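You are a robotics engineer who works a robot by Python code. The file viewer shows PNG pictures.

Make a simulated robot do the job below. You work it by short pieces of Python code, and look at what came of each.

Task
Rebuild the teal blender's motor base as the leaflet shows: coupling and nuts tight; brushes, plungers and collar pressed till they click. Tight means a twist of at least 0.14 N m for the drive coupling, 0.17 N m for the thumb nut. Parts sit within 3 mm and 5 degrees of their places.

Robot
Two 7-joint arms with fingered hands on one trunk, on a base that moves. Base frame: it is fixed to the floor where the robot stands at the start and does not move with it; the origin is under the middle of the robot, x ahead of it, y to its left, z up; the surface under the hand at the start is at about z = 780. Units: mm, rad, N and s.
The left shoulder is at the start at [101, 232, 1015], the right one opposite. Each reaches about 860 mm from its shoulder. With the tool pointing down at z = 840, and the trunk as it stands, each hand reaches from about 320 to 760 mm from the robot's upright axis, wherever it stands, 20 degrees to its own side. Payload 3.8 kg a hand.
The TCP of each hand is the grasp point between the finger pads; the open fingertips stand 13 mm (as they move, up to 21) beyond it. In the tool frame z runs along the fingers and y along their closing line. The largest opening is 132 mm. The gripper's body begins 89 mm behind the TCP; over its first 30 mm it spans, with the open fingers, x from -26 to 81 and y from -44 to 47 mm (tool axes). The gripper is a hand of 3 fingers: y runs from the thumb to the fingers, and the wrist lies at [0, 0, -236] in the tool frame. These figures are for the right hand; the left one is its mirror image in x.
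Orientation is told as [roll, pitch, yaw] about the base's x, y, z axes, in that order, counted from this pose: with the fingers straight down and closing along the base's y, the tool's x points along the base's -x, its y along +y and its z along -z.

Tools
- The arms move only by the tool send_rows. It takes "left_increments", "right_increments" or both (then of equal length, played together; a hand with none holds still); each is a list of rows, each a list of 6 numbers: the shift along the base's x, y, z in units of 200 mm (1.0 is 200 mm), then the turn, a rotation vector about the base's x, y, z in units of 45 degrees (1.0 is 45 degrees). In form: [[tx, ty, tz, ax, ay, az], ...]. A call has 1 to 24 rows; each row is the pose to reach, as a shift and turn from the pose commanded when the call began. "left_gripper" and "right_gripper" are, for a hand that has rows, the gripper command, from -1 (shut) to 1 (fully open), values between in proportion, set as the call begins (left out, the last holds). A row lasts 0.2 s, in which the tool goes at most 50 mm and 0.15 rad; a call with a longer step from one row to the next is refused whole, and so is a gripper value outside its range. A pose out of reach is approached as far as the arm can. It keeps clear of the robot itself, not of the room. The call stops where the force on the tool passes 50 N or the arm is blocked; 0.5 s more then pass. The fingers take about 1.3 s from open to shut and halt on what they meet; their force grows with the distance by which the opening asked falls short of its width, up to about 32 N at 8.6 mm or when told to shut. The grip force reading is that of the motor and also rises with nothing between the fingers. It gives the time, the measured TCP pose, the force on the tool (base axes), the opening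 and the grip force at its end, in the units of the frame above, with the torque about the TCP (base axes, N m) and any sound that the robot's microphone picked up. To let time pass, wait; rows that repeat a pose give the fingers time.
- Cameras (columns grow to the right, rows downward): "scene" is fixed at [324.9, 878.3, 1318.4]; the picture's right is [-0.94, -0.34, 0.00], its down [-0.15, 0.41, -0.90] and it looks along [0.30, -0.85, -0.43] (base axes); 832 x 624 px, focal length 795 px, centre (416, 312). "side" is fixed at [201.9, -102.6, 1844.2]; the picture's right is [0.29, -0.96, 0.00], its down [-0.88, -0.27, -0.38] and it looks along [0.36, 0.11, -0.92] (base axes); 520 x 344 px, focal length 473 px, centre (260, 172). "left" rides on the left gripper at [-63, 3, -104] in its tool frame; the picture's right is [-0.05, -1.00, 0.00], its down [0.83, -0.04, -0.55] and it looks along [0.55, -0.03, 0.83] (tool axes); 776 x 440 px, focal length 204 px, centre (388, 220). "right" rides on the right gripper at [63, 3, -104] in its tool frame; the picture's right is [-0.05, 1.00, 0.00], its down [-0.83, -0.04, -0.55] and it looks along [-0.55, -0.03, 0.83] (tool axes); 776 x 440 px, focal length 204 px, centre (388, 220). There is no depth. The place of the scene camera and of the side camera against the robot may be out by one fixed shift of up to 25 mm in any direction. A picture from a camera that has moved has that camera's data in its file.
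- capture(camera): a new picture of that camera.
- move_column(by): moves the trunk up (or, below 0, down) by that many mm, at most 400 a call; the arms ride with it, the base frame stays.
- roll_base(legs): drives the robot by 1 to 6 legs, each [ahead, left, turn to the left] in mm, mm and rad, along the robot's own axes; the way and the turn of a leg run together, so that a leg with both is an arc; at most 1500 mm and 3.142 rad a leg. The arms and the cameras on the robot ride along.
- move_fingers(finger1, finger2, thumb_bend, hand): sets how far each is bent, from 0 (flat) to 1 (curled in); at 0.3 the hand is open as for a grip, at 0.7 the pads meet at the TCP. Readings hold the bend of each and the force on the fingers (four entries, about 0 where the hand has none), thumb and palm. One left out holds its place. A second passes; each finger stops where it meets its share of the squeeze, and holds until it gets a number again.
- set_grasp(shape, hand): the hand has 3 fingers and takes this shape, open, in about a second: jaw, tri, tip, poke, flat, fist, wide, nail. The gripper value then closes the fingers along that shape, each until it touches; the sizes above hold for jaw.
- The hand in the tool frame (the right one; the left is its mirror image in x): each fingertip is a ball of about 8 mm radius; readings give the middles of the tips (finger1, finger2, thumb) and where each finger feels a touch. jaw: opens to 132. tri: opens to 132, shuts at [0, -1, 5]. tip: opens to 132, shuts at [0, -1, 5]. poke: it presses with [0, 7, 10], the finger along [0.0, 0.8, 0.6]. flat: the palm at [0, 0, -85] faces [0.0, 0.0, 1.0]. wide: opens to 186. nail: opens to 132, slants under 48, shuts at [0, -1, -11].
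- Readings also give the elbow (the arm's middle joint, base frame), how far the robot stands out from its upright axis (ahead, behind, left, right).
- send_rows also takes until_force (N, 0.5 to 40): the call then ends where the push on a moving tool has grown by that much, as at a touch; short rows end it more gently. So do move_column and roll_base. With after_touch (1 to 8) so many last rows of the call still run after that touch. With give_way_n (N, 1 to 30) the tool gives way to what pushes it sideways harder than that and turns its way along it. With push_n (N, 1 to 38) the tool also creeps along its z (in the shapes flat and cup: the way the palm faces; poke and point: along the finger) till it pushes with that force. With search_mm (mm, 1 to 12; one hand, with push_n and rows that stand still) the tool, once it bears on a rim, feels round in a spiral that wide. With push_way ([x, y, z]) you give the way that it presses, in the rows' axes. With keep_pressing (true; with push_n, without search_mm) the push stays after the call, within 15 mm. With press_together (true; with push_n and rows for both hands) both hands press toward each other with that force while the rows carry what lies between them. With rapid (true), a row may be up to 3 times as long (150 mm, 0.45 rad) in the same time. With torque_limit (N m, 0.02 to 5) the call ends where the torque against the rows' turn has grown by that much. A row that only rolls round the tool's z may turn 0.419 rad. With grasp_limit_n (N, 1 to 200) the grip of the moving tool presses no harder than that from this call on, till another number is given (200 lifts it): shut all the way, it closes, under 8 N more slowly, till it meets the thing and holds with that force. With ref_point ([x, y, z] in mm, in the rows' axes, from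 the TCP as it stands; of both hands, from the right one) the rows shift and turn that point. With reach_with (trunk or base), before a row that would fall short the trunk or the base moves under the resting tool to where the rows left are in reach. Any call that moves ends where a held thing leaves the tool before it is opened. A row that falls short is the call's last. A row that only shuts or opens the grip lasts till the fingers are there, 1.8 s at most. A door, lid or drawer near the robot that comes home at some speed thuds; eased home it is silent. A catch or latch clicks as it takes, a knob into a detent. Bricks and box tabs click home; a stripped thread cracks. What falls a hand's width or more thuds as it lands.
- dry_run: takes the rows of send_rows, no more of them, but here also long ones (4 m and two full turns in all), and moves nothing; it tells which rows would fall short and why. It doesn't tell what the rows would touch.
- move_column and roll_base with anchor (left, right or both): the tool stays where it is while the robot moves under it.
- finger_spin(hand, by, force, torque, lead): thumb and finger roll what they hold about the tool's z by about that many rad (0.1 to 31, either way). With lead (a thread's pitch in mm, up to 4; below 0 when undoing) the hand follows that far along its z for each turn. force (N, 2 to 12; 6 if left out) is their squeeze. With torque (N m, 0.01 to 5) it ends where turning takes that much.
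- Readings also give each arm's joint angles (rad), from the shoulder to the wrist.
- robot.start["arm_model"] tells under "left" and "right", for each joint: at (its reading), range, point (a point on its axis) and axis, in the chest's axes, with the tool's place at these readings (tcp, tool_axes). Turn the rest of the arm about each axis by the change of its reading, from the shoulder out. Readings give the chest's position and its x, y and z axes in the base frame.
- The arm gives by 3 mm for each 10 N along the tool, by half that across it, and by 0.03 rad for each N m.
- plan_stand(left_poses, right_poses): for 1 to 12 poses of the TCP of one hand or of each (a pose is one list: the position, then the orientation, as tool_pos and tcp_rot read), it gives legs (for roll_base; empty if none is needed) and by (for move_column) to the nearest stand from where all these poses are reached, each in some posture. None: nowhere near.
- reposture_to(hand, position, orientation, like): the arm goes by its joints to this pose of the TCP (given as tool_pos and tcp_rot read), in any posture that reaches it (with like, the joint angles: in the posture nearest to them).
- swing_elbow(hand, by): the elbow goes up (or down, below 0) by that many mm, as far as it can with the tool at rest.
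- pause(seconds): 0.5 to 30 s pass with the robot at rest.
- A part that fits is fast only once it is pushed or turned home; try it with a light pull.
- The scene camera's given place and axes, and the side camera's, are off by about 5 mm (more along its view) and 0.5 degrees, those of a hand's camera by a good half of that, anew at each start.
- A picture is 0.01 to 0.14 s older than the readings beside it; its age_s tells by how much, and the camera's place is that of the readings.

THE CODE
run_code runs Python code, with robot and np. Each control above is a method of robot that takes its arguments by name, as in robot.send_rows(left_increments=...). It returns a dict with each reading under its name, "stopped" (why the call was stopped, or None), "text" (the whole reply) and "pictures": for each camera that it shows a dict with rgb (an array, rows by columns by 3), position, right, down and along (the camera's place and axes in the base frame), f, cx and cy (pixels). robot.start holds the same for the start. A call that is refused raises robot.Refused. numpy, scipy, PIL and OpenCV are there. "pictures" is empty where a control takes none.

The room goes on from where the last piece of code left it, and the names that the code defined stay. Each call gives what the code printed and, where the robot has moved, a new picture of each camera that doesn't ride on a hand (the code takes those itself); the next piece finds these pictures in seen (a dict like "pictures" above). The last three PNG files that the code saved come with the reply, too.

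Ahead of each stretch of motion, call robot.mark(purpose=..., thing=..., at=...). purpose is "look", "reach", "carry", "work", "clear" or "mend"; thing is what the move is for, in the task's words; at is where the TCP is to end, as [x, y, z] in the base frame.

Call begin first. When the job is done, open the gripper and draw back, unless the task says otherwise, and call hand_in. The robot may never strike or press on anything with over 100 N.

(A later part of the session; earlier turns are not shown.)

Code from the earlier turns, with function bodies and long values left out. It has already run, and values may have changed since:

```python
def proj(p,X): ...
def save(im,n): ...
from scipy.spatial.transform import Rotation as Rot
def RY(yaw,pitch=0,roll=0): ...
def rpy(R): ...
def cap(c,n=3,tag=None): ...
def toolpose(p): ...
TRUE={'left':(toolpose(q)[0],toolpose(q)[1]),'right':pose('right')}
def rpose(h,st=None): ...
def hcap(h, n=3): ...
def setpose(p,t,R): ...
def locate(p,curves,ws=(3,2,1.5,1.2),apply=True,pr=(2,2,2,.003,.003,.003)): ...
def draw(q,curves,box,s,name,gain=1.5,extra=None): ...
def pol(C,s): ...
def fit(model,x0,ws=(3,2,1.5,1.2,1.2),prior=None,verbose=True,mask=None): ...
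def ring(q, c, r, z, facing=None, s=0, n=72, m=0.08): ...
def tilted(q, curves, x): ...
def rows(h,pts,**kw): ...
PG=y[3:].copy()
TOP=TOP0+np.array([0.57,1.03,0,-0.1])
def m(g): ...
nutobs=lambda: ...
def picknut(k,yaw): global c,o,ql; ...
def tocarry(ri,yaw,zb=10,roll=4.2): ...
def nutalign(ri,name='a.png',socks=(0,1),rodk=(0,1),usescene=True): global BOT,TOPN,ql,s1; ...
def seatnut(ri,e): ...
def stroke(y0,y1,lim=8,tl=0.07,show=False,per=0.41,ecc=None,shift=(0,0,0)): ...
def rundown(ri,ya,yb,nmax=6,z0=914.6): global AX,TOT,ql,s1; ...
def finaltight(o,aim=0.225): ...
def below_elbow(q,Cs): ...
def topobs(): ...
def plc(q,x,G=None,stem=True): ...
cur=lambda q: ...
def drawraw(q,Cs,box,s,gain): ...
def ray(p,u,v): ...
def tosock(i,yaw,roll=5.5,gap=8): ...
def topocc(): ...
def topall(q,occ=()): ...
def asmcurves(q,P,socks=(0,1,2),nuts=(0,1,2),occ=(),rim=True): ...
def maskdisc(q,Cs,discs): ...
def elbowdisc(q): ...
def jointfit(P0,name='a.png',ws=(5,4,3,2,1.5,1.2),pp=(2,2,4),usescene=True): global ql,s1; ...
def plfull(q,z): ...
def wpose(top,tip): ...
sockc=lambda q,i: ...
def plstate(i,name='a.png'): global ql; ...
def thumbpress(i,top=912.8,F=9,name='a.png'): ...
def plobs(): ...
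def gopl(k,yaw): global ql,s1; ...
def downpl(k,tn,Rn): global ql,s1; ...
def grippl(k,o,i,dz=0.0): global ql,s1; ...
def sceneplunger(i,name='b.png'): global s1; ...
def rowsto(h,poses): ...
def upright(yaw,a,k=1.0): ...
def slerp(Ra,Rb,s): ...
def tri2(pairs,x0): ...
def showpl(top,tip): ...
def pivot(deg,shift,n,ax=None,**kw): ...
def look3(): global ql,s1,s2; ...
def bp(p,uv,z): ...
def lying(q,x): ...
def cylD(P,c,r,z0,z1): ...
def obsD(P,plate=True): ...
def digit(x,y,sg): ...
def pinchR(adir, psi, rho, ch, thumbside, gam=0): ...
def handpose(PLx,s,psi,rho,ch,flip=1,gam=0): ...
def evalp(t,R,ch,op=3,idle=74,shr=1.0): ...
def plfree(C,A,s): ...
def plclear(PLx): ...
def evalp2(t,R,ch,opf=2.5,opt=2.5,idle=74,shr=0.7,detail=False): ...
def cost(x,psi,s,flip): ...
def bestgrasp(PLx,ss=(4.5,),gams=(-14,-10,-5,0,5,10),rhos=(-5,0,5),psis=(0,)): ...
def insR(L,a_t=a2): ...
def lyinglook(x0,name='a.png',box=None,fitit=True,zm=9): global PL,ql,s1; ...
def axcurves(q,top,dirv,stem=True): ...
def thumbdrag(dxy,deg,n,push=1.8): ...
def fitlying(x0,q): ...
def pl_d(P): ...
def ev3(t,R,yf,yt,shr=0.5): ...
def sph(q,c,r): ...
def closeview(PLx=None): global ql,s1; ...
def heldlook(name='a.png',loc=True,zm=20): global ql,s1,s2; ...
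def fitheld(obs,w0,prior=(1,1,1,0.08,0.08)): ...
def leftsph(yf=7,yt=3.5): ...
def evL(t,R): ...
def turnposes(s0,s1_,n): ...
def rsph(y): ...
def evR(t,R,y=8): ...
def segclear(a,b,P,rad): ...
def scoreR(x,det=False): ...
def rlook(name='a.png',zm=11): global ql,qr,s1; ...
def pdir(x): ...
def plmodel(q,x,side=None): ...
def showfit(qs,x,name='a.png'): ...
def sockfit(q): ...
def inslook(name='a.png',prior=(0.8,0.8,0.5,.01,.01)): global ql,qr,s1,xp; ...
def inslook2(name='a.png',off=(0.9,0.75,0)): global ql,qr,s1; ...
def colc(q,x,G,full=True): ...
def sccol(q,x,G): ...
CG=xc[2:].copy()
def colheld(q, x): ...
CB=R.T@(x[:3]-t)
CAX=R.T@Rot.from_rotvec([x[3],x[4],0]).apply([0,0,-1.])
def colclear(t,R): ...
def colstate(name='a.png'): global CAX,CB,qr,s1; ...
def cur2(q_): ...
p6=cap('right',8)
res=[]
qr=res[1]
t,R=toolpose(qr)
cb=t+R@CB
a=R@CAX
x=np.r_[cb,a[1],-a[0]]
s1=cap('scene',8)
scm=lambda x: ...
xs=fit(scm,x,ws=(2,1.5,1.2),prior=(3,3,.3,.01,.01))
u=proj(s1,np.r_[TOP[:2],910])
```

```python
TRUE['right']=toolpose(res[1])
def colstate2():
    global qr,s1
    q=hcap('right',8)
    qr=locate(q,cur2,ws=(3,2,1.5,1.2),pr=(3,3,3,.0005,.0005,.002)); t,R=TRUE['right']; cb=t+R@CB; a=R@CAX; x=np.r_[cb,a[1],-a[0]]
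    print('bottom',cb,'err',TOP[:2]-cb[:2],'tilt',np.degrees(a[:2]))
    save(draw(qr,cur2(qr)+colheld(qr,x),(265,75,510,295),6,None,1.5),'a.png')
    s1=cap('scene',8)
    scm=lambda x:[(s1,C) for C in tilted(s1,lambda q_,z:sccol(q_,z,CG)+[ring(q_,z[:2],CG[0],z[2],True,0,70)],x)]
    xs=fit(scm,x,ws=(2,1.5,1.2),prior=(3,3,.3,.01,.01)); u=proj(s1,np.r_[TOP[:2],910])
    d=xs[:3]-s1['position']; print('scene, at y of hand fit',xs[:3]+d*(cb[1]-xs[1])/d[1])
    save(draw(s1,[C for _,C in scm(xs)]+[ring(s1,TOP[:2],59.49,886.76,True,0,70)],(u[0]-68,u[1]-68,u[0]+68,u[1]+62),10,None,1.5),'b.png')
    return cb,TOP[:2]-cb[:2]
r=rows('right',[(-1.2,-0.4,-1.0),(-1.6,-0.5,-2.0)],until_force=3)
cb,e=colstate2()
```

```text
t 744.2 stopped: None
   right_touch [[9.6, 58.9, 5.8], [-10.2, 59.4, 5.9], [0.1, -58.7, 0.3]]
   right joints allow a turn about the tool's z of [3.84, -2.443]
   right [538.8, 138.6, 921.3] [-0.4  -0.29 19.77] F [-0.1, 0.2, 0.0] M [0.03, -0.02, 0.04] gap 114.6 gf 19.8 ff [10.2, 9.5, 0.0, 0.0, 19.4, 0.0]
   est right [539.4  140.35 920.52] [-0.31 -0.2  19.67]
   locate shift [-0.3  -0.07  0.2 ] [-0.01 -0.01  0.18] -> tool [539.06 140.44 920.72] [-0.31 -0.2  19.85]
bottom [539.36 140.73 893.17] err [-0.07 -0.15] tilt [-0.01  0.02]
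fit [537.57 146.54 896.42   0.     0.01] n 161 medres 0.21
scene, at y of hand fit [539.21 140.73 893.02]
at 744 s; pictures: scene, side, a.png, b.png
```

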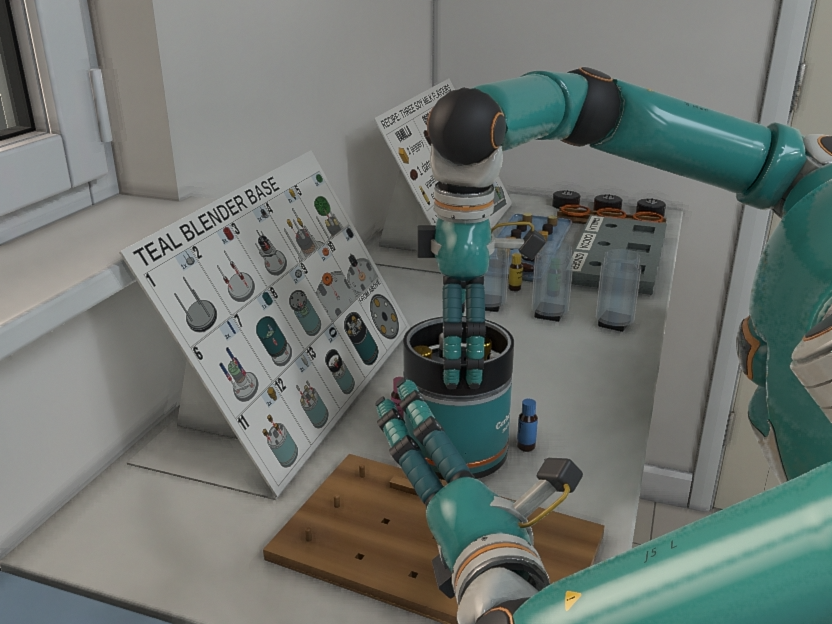

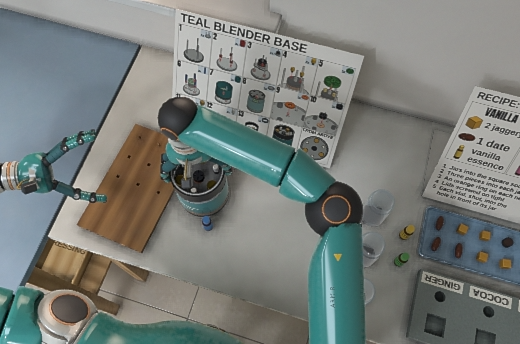

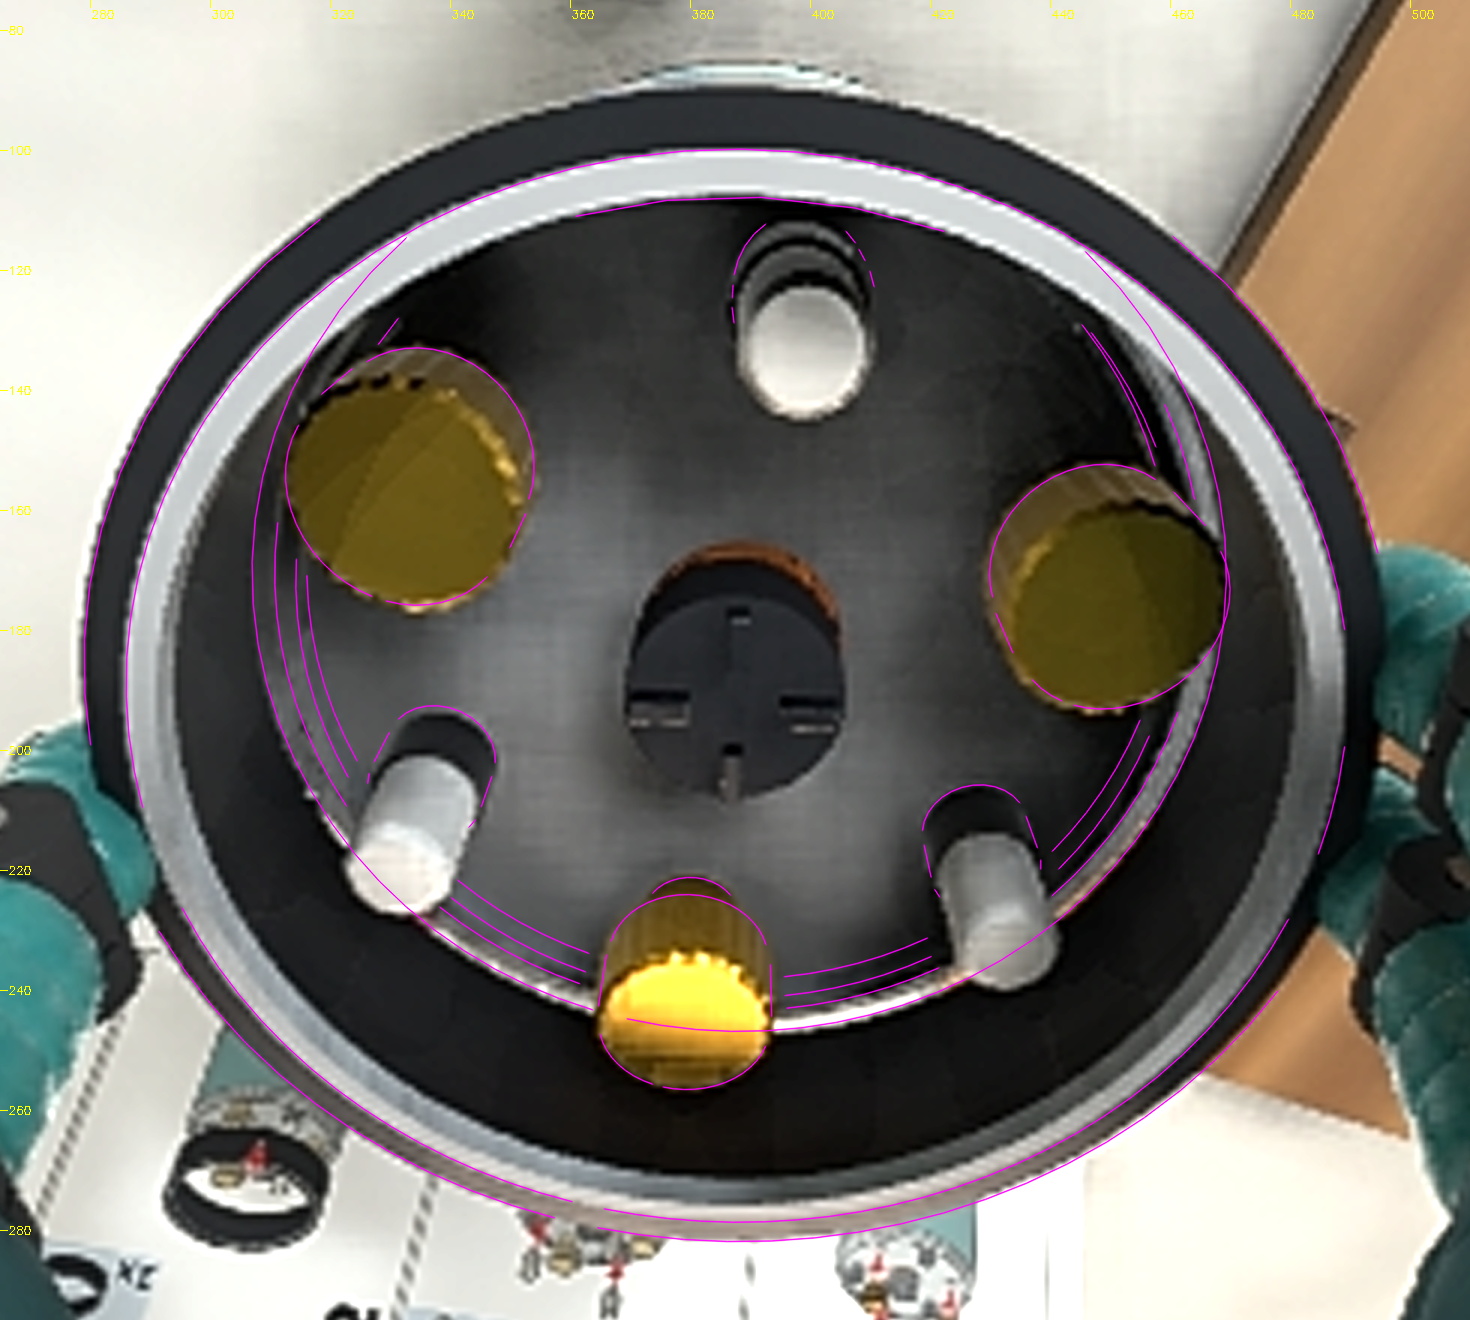

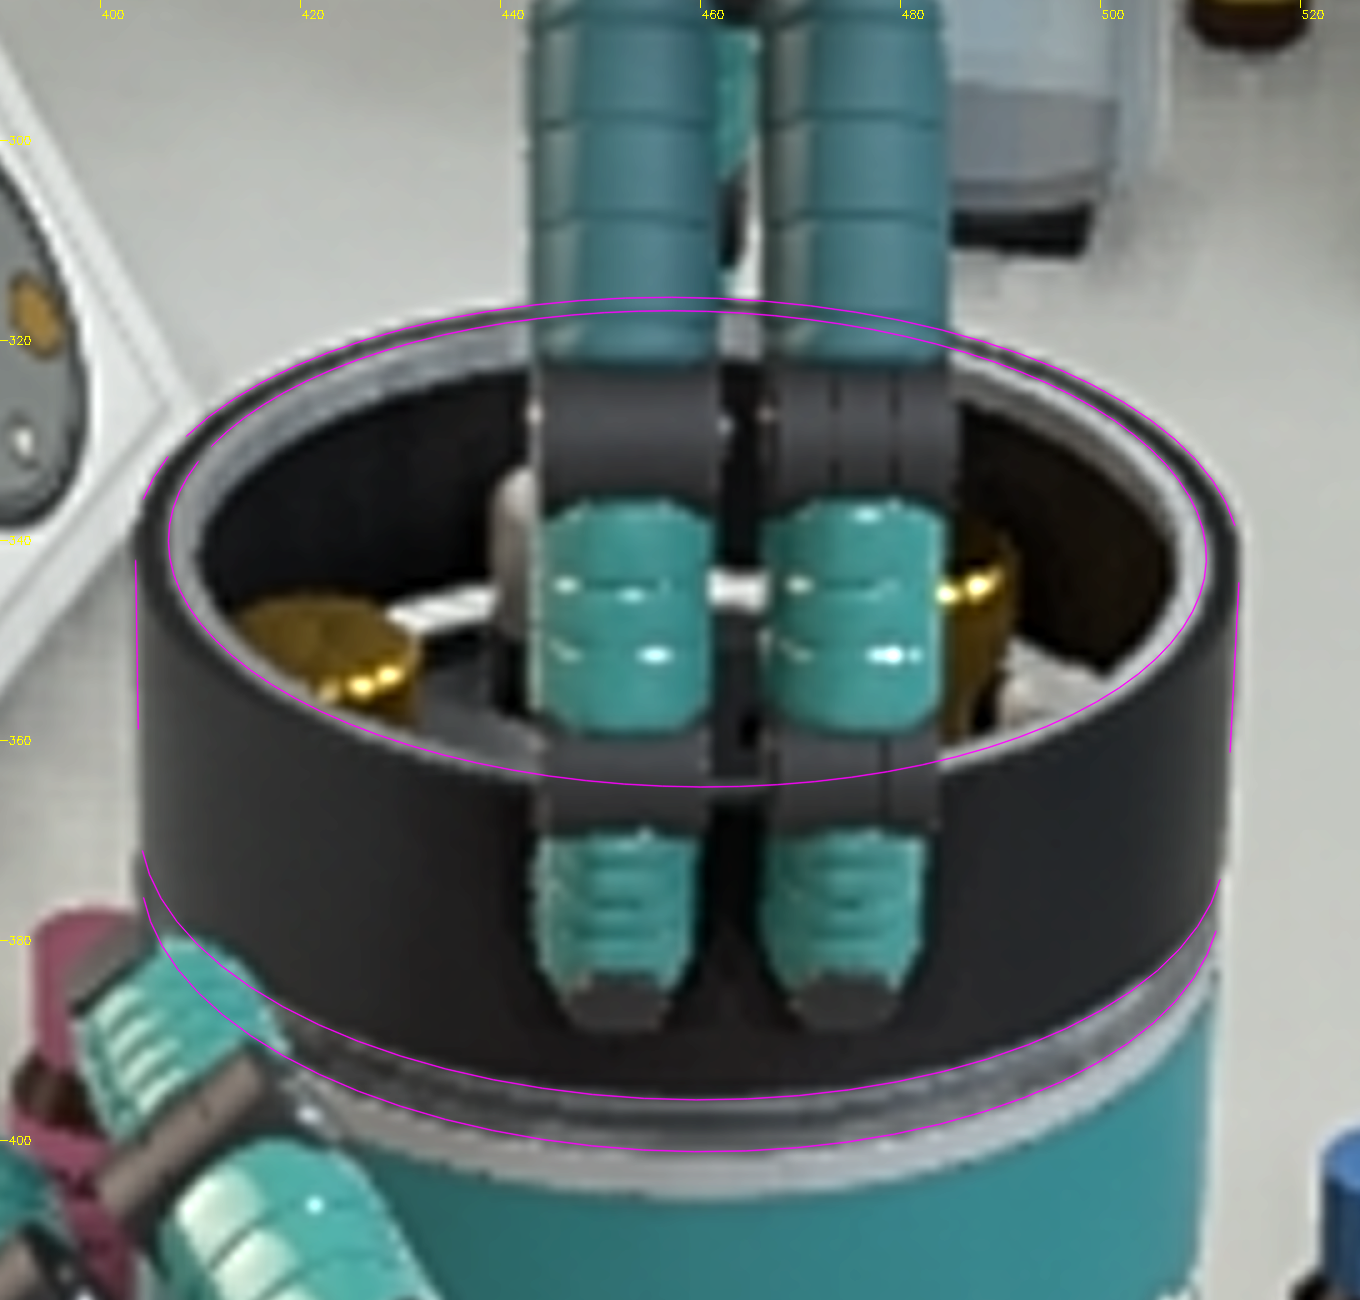

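```python
robot.mark(purpose='work',thing='collar',at=[539.1,140.3,914.3])
r=rows('right',[(0,-0.1,-z) for z in (1.5,3,4.2,5.2,6.2,7.2,8.2,9.2,10.2,11.2)],until_force=10)
print(r['text'][:900])
cb,e=colstate2()
```

```text
t 746.5 stopped: None
   right_touch [[9.6, 58.7, 5.6], [-9.5, 59.3, 6.4], [0.7, -59.2, -0.2]]
   right joints allow a turn about the tool's z of [3.84, -2.443]
   heard snap
   right [539.7, 140.3, 914.8] [-0.4  -0.34 19.94] F [0.5, 0.1, 8.4] M [-0.05, -0.01, 0.01] gap 114.0 gf 20.1 ff [9.5, 9.0, 0.1, 0.0, 18.1, 0.0]
   est right [539.07 140.34 909.62] [-0.32 -0.21 19.85]
time_s: 746.5
left_tool_pos: [479.2, 349.1, 929.6]
left_tcp_rot: [1.409, -0.694, -2.573]
left_wrist_force: [1.1, 0.4, 0.0]
left_moment: [0.0, -0.01, -0.01]
left_finger_gap: 130.8
left_grip_force: 0.0
left_shape: tip
left_bend: [0.3, 0.3, 0.3]
left_finger forces: [0.1, 0.1, 0.0, 0.1, 0.1, 0.1]
left_fingertips: [[-11.4, 73.4, 4.7], [12.0, 74.0, 5.1], [0.5, -75.0, 4.0]]
left_joint angles: [1.335, 2.236, -1.527, 1.993, 0.546, 1.15, 1.504]
left_elbow: [151.5, 530.0, 1152.4]
right_tool_pos: [539.7, 140.3, 914.8]
right_tcp_rot: [-0.007, -0.006, 0.348]
right_wrist_force: [0.5, 0.1, 8.4]
right_moment: [-0.05, -0.01, 0.01]
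right_finger_gap: 114.0
right_grip_force: 20.1
right_shape: tip
right_bend: [0.36, 0.36, 0.36]
right_finger forces: [9.5, 9.0, 0.1, 0.0, 18.1, 0.0]
right_fingertips: [[10.7, 63.3, 5.0], [-11.6, 64.2, 6.3], [-0.3, -64.8, 5.3]]
right_touch: [[9.6, 58.7, 5.6], [-9.5, 59.3, 6.4], [0
   locate shift [0.08 0.05 5.53] [ 0.01  0.51 -0.1 ] -> tool [538.26 140.27 914.63] [-0.14  0.27 19.75]
bottom [538.32 140.57 887.08] err [0.97 0.01] tilt [-0.51  0.02]
fit [537.62 147.78 890.2    0.01  -0.  ] n 159 medres 0.21
scene, at y of hand fit [539.67 140.57 885.9 ]
at 747 s; pictures: scene, side, a.png, b.png
```

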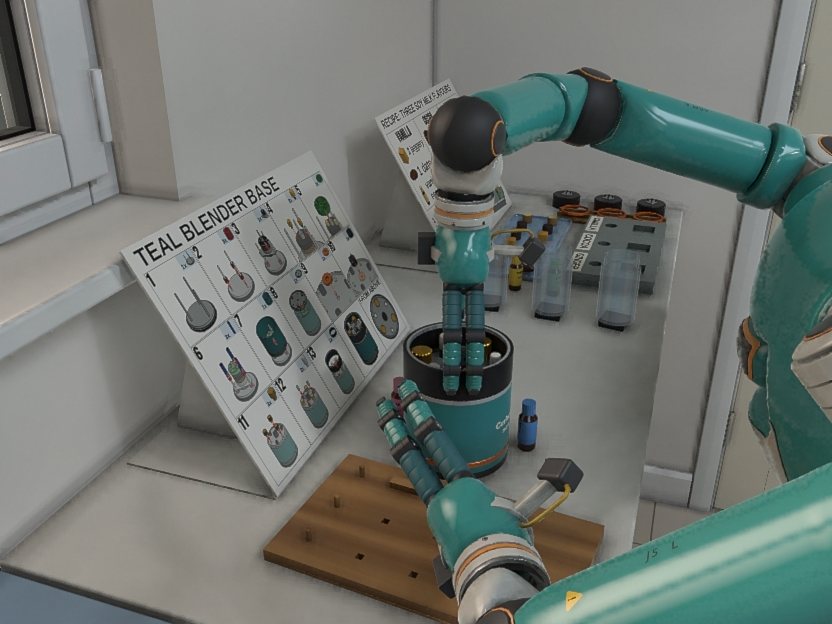

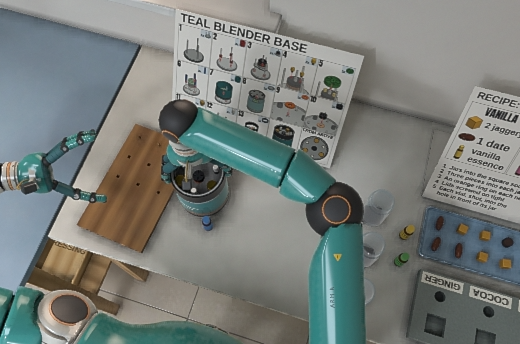

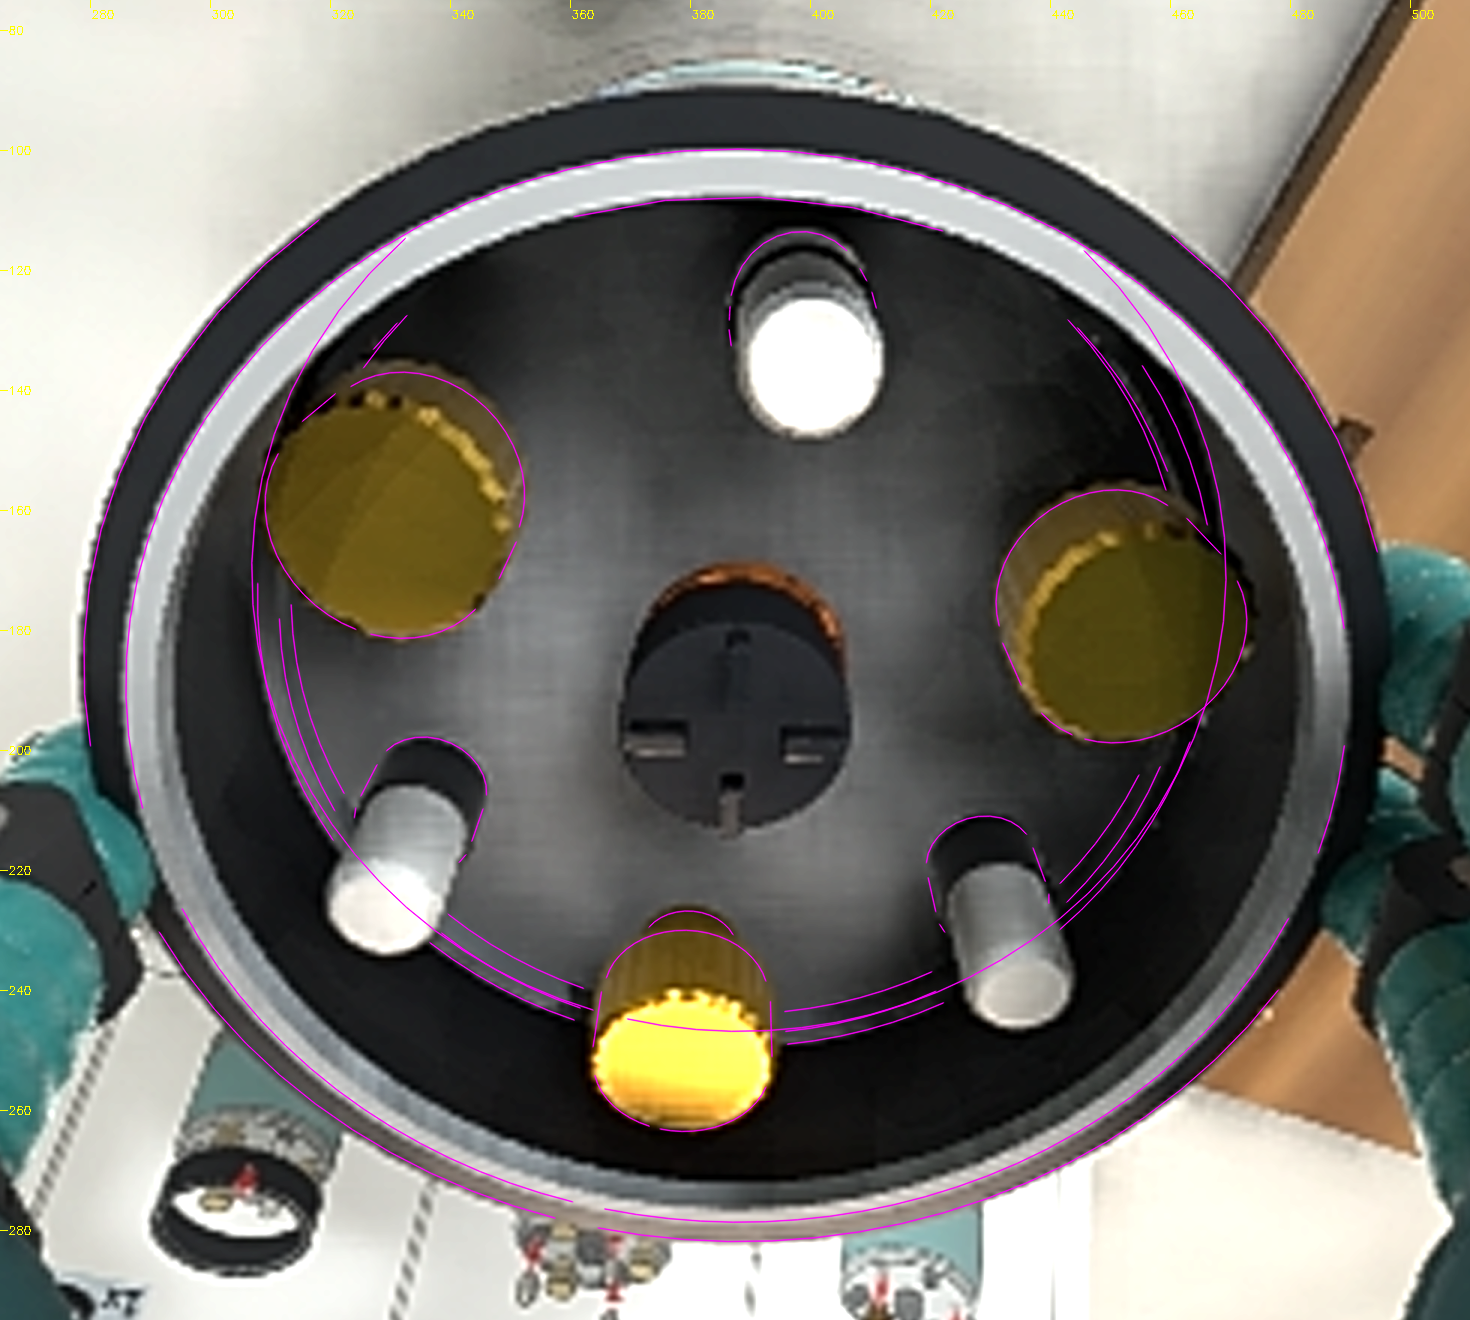

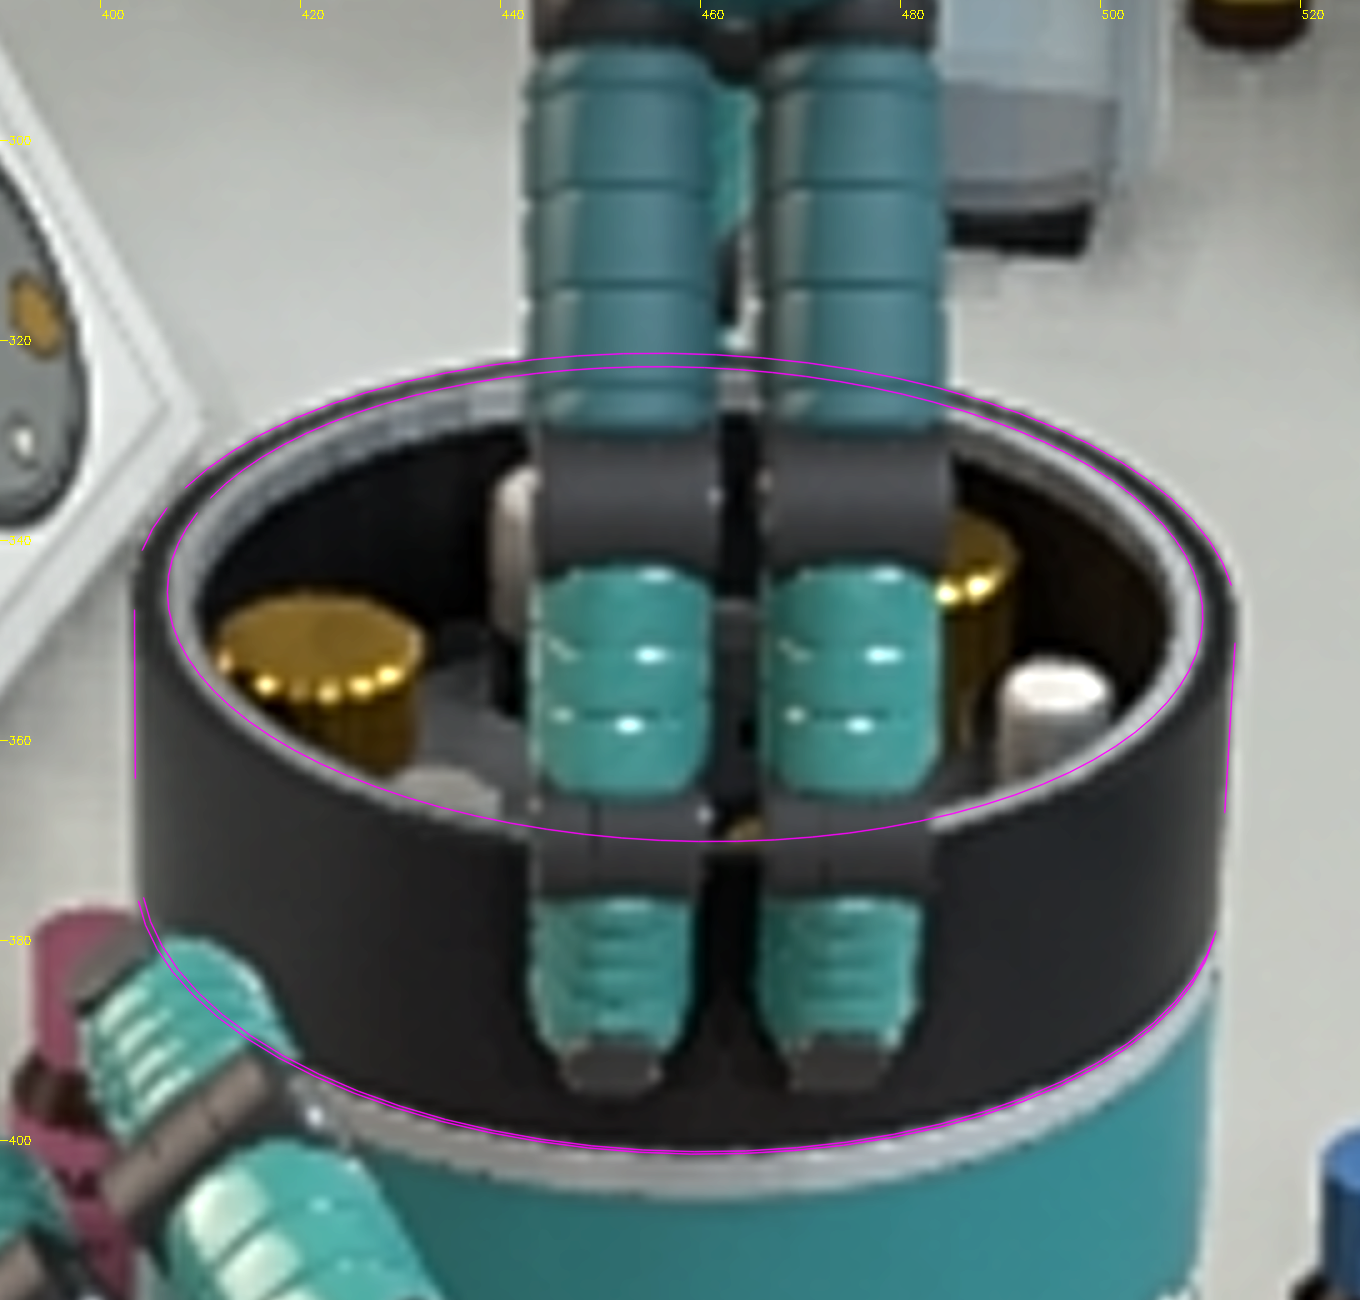

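```python
r=rows('right',[(0,0,2),(0,0,4),(0,0,5.2),(0,0,5.8),(0,0,5.8),(0,0,5.8)])
for i in range(3):
    if r['right_wrist_force'][2]<-2.2: break
    r=rows('right',[(0,0,0.6),(0,0,0.6),(0,0,0.6)])
s1=cap('scene',8); u=proj(s1,np.r_[TOP[:2],860])
save(draw(s1,[ring(s1,TOP[:2],59.49,886.76,True,0,70),ring(s1,TOP[:2],55.56,886.76+34.66,None,0,70)],(u[0]-80,u[1]-100,u[0]+80,u[1]+90),7,None,1.5),'b.png')
```

```text
t 747.8 stopped: None
   left_mean force [0.18, 0.09, 0.13]
   right_mean force [-0.28, 2.35, -1.96]
   right_touch [[9.3, 58.9, 5.2], [-10.2, 58.6, 5.7], [0.2, -58.5, 0.2]]
   right joints allow a turn about the tool's z of [3.84, -2.443]
   right [539.6, 138.8, 915.4] [-0.34 -0.4  19.77] F [-0.7, 2.8, -2.0] M [0.01, -0.01, -0.02] gap 114.0 gf 19.5 ff [10.2, 9.8, 0.0, 0.0, 17.2, 0.0]
   est right [538.27 140.26 920.39] [-0.14  0.26 19.75]
t 748.5 stopped: None
   left_mean force [0.06, 0.04, 0.11]
   right_mean force [0.04, 2.91, -1.72]
   right_touch [[10.3, 59.6, 5.2], [-10.8, 59.0, 5.6], [-0.3, -58.9, 0.1]]
   right joints allow a turn about the tool's z of [3.84, -2.443]
   right [539.6, 138.8, 915.4] [-0.34 -0.4  19.77] F [-0.1, 2.7, -1.7] M [-0.02, 0.03, 0.0] gap 114.0 gf 20.2 ff [10.3, 9.9, 0.0, 0.1, 17.2, 0.0]
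   est right [538.27 140.26 920.98] [-0.14  0.26 19.75]
t 749.2 stopped: None
   left_mean force [0.22, 0.06, -0.07]
   right_mean force [-0.33, 2.64, -3.63]
   right_touch [[9.1, 58.9, 6.0], [-10.0, 59.1, 6.5], [0.6, -58.7, 0.4]]
   right joints allow a turn about the tool's z of [3.84, -2.443]
   right [539.6, 138.8, 915.5] [-0.4  -0.23 19.71] F [-0.3, 1.7, -3.3] M [0.01, 0.0, -0.02] gap 114.0 gf 20.3 ff [10.2, 9.9, 0.1, 0.0, 17.4, 0.1]
   est right [538.28 140.26 921.57] [-0.14  0.26 19.75]
at 749 s; pictures: scene, side, b.png
```

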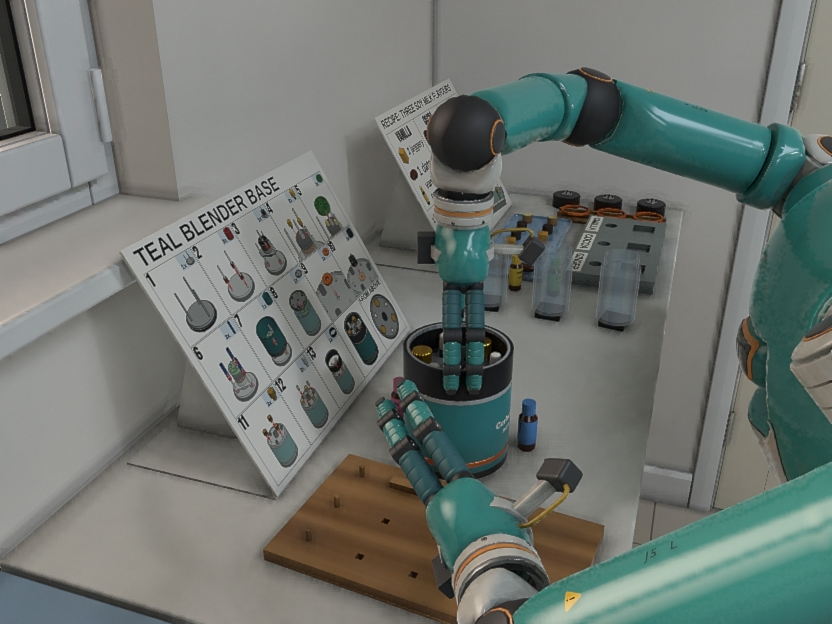

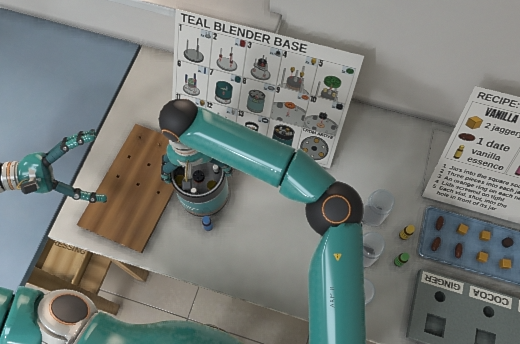

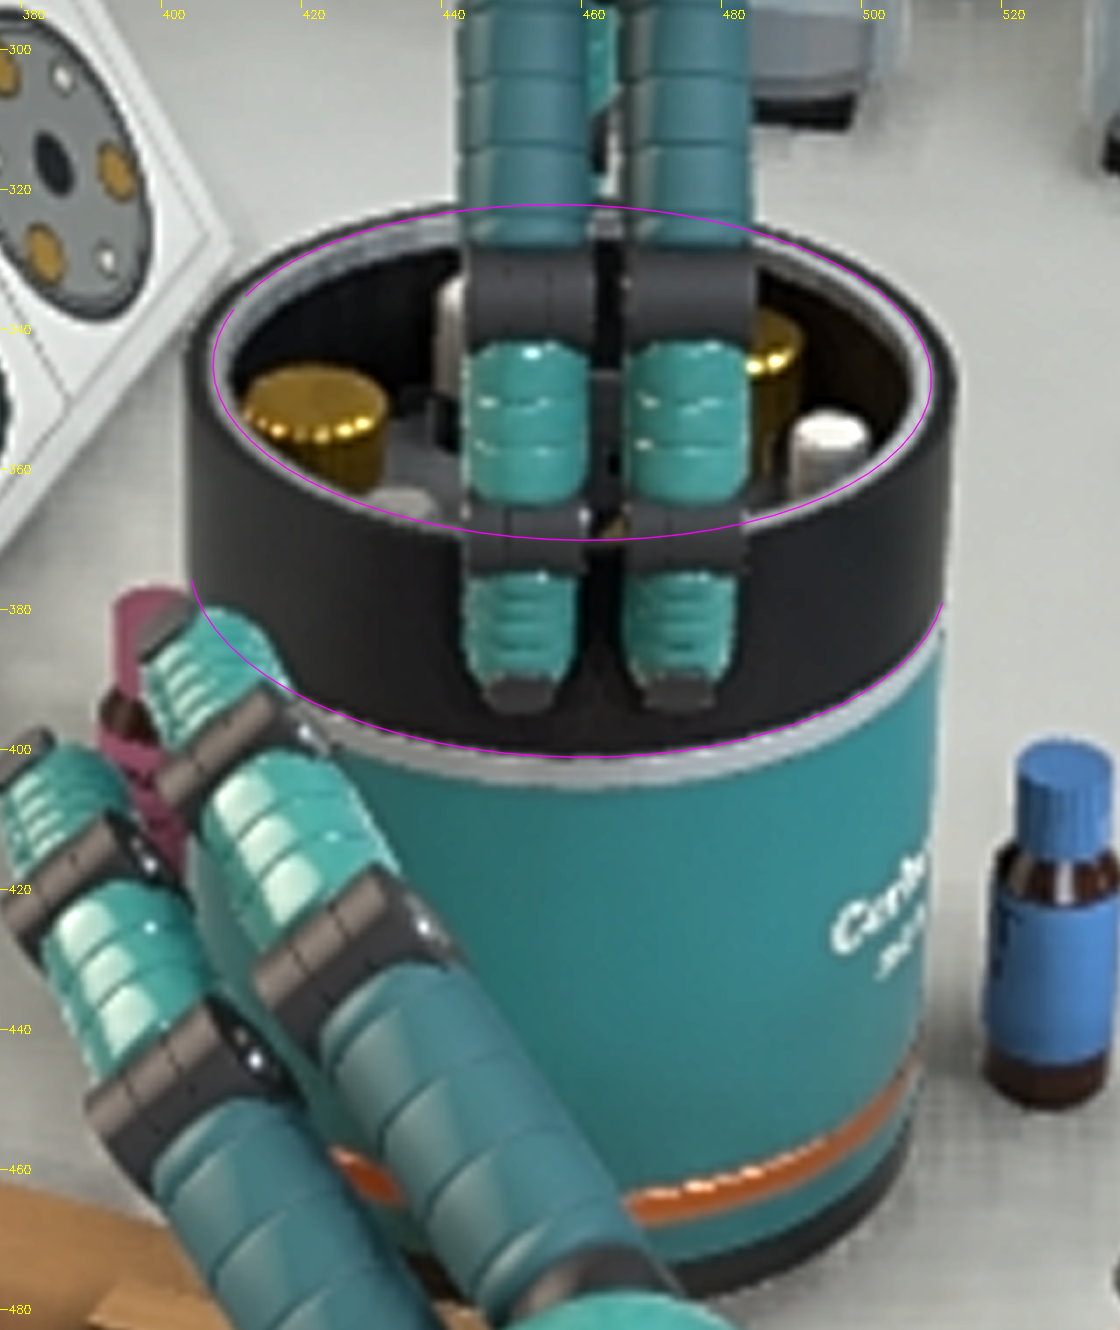

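```python
robot.mark(purpose='clear',thing='collar',at=[490,-10,1020])
r=rows('right',[(0,0.8,-1.8),(0,1.0,-1.8),(0,1.0,-1.8)],right_gripper=1.0,grasp_limit_n=200)
print(r['right_finger_gap'])
if r['right_finger_gap']>126 and not r['stopped']:
    r=rows('right',[(0,1,8),(0,1,25),(-1,0,48),(-6,-12,72),(-16,-40,90),(-28,-78,100),(-39,-115,104),(-47,-140,105),(-50,-150,105)])
s1=cap('scene',8); u=proj(s1,np.r_[TOP[:2],860])
save(draw(s1,[ring(s1,TOP[:2],59.49,886.76,True,0,70),ring(s1,TOP[:2],55.56,886.76+34.66,None,0,70)],(u[0]-90,u[1]-100,u[0]+90,u[1]+90),7,None,1.5),'b.png')
s2=cap('side',8); u=proj(s2,np.r_[TOP[:2],900])
save(draw(s2,[ring(s2,TOP[:2],55.56,886.76+34.66,None,0,70)],(u[0]-60,u[1]-55,u[0]+60,u[1]+55),10,None,1.5),'c.png')
p=cap('right',4); save(p['rgb'],'a.png') if False else None
```

```text
t 750.3 stopped: None
   right joints allow a turn about the tool's z of [3.84, -2.443]
   right [539.7, 138.7, 915.5] [-0.4  -0.34 19.71] F [-0.2, 0.2, -1.0] M [0.01, -0.03, 0.0] gap 132.2 gf 0.0 ff [0.0, 0.1, 0.0, 0.0, 0.0, 0.1]
   est right [538.28 141.25 919.76] [-0.14  0.26 19.75]
132.2
t 752.6 stopped: None
   right joints allow a turn about the tool's z of [3.665, -2.618]
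   right [489.9, -9.1, 1020.1] [-0.29 -0.34 19.77] F [0.4, -0.6, 0.3] M [-0.03, 0.02, 0.0] gap 132.2 gf 0.0 ff [0.0, 0.0, 0.0, 0.1, 0.1, 0.1]
   est right [ 488.79   -8.86 1023.28] [-0.19  0.07 19.75]
at 753 s; pictures: scene, side, b.png, c.png
```

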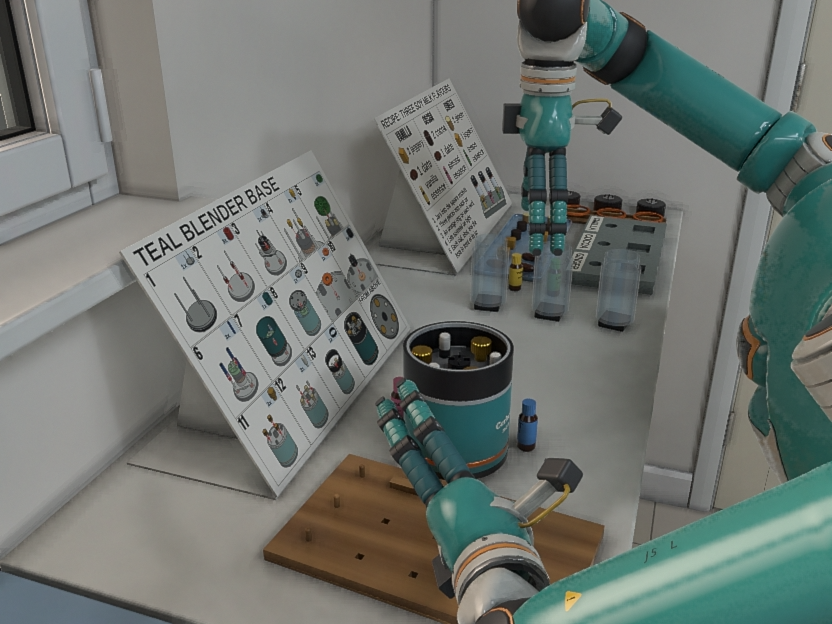

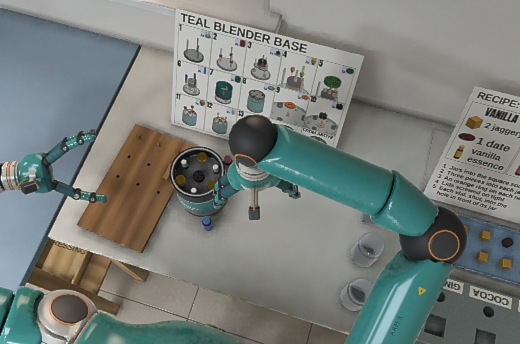

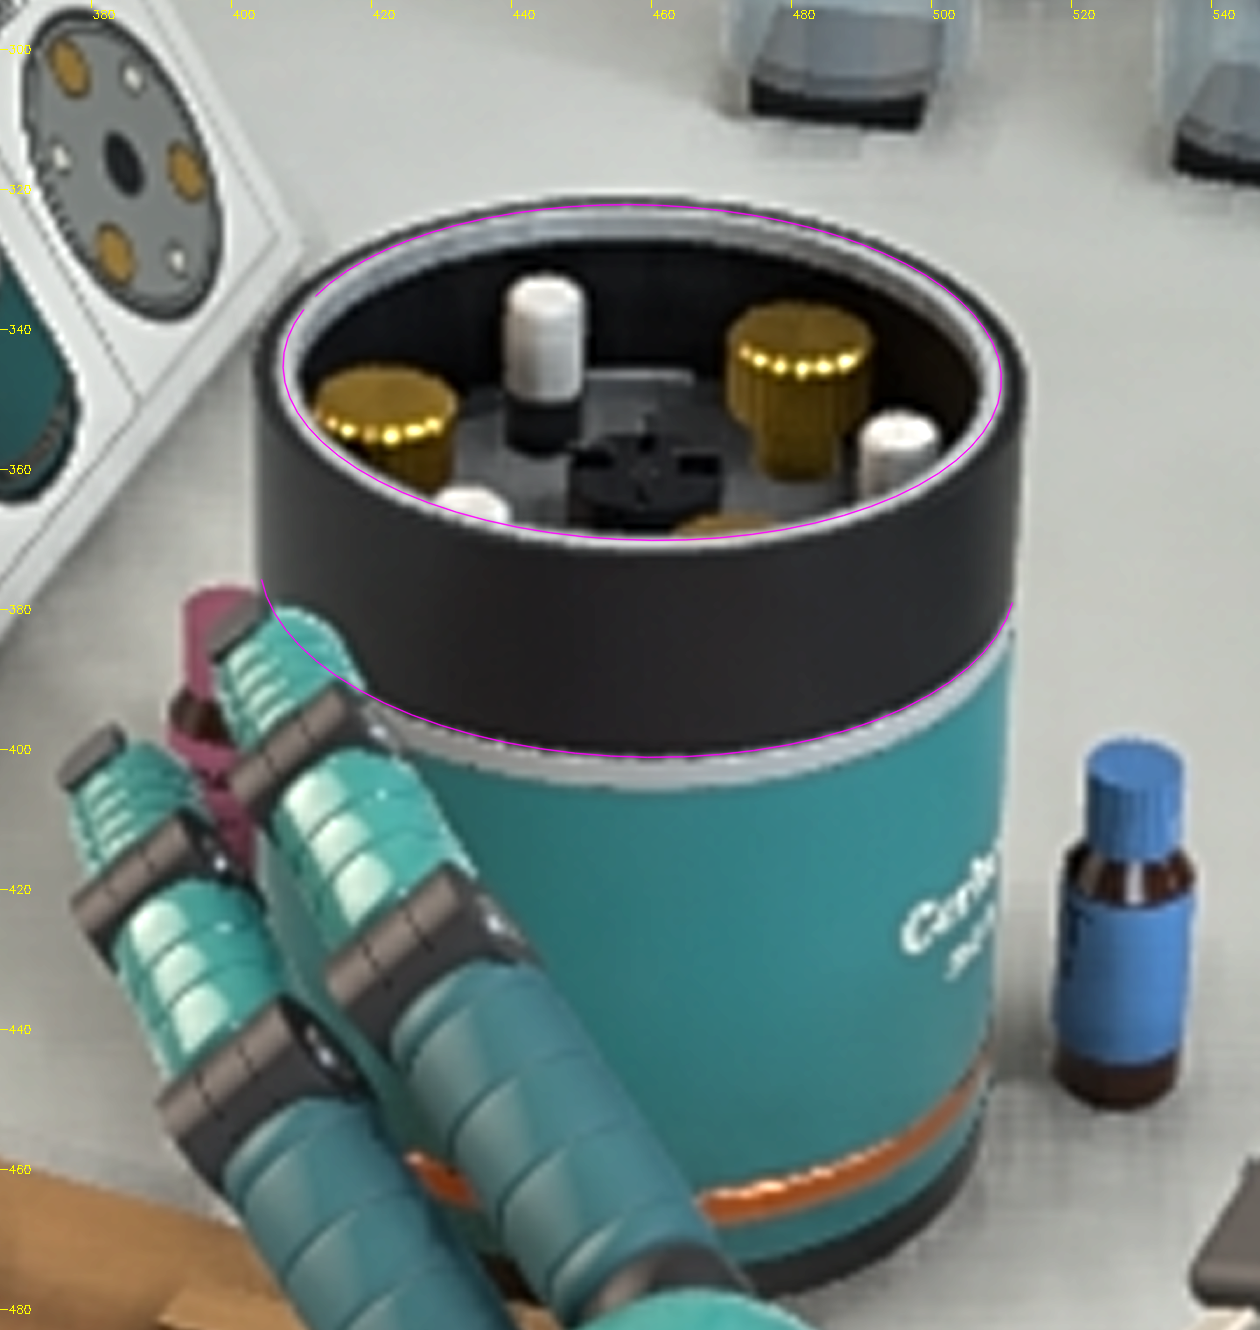

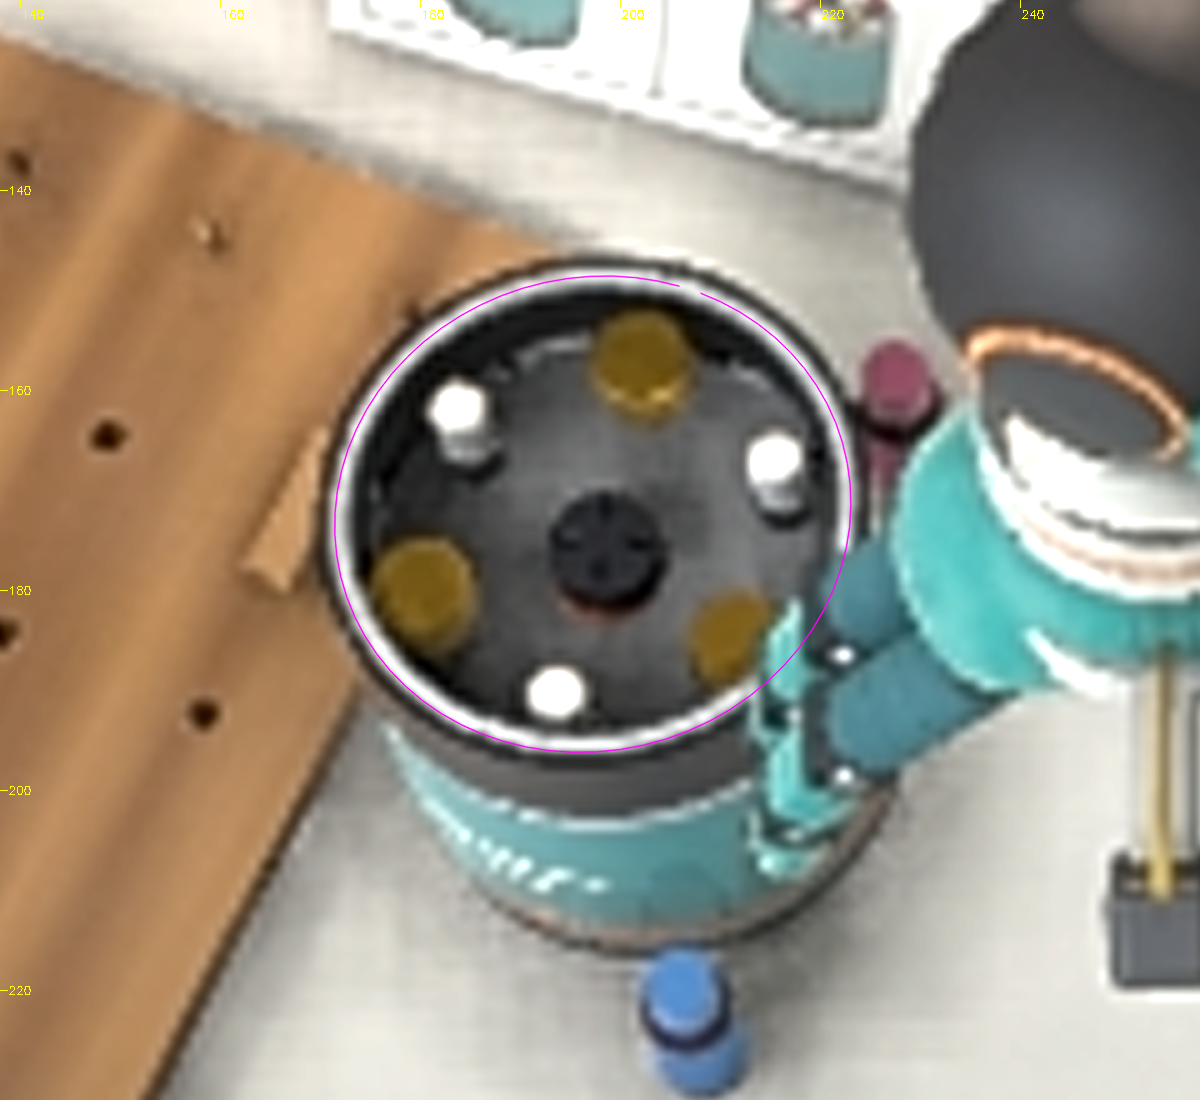

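```python
from PIL import Image
a=robot.start['pictures']['scene']['rgb']; b=np.asarray(cap('scene',6)['rgb']).astype(np.uint8)
Image.fromarray(np.hstack([a,b])).save('a.png')
a=robot.start['pictures']['side']['rgb']; b=np.asarray(cap('side',6)['rgb']).astype(np.uint8)
Image.fromarray(np.hstack([a,b])).resize((2080,688),Image.LANCZOS).save('b.png')
a=np.asarray(cap('right',4)['rgb']).astype(np.uint8); b=np.asarray(cap('left',4)['rgb']).astype(np.uint8)
Image.fromarray(np.vstack([a,b])).resize((1552,1760),Image.LANCZOS).save('c.png')
```

```text
at 753 s; pictures: a.png, c.png
```

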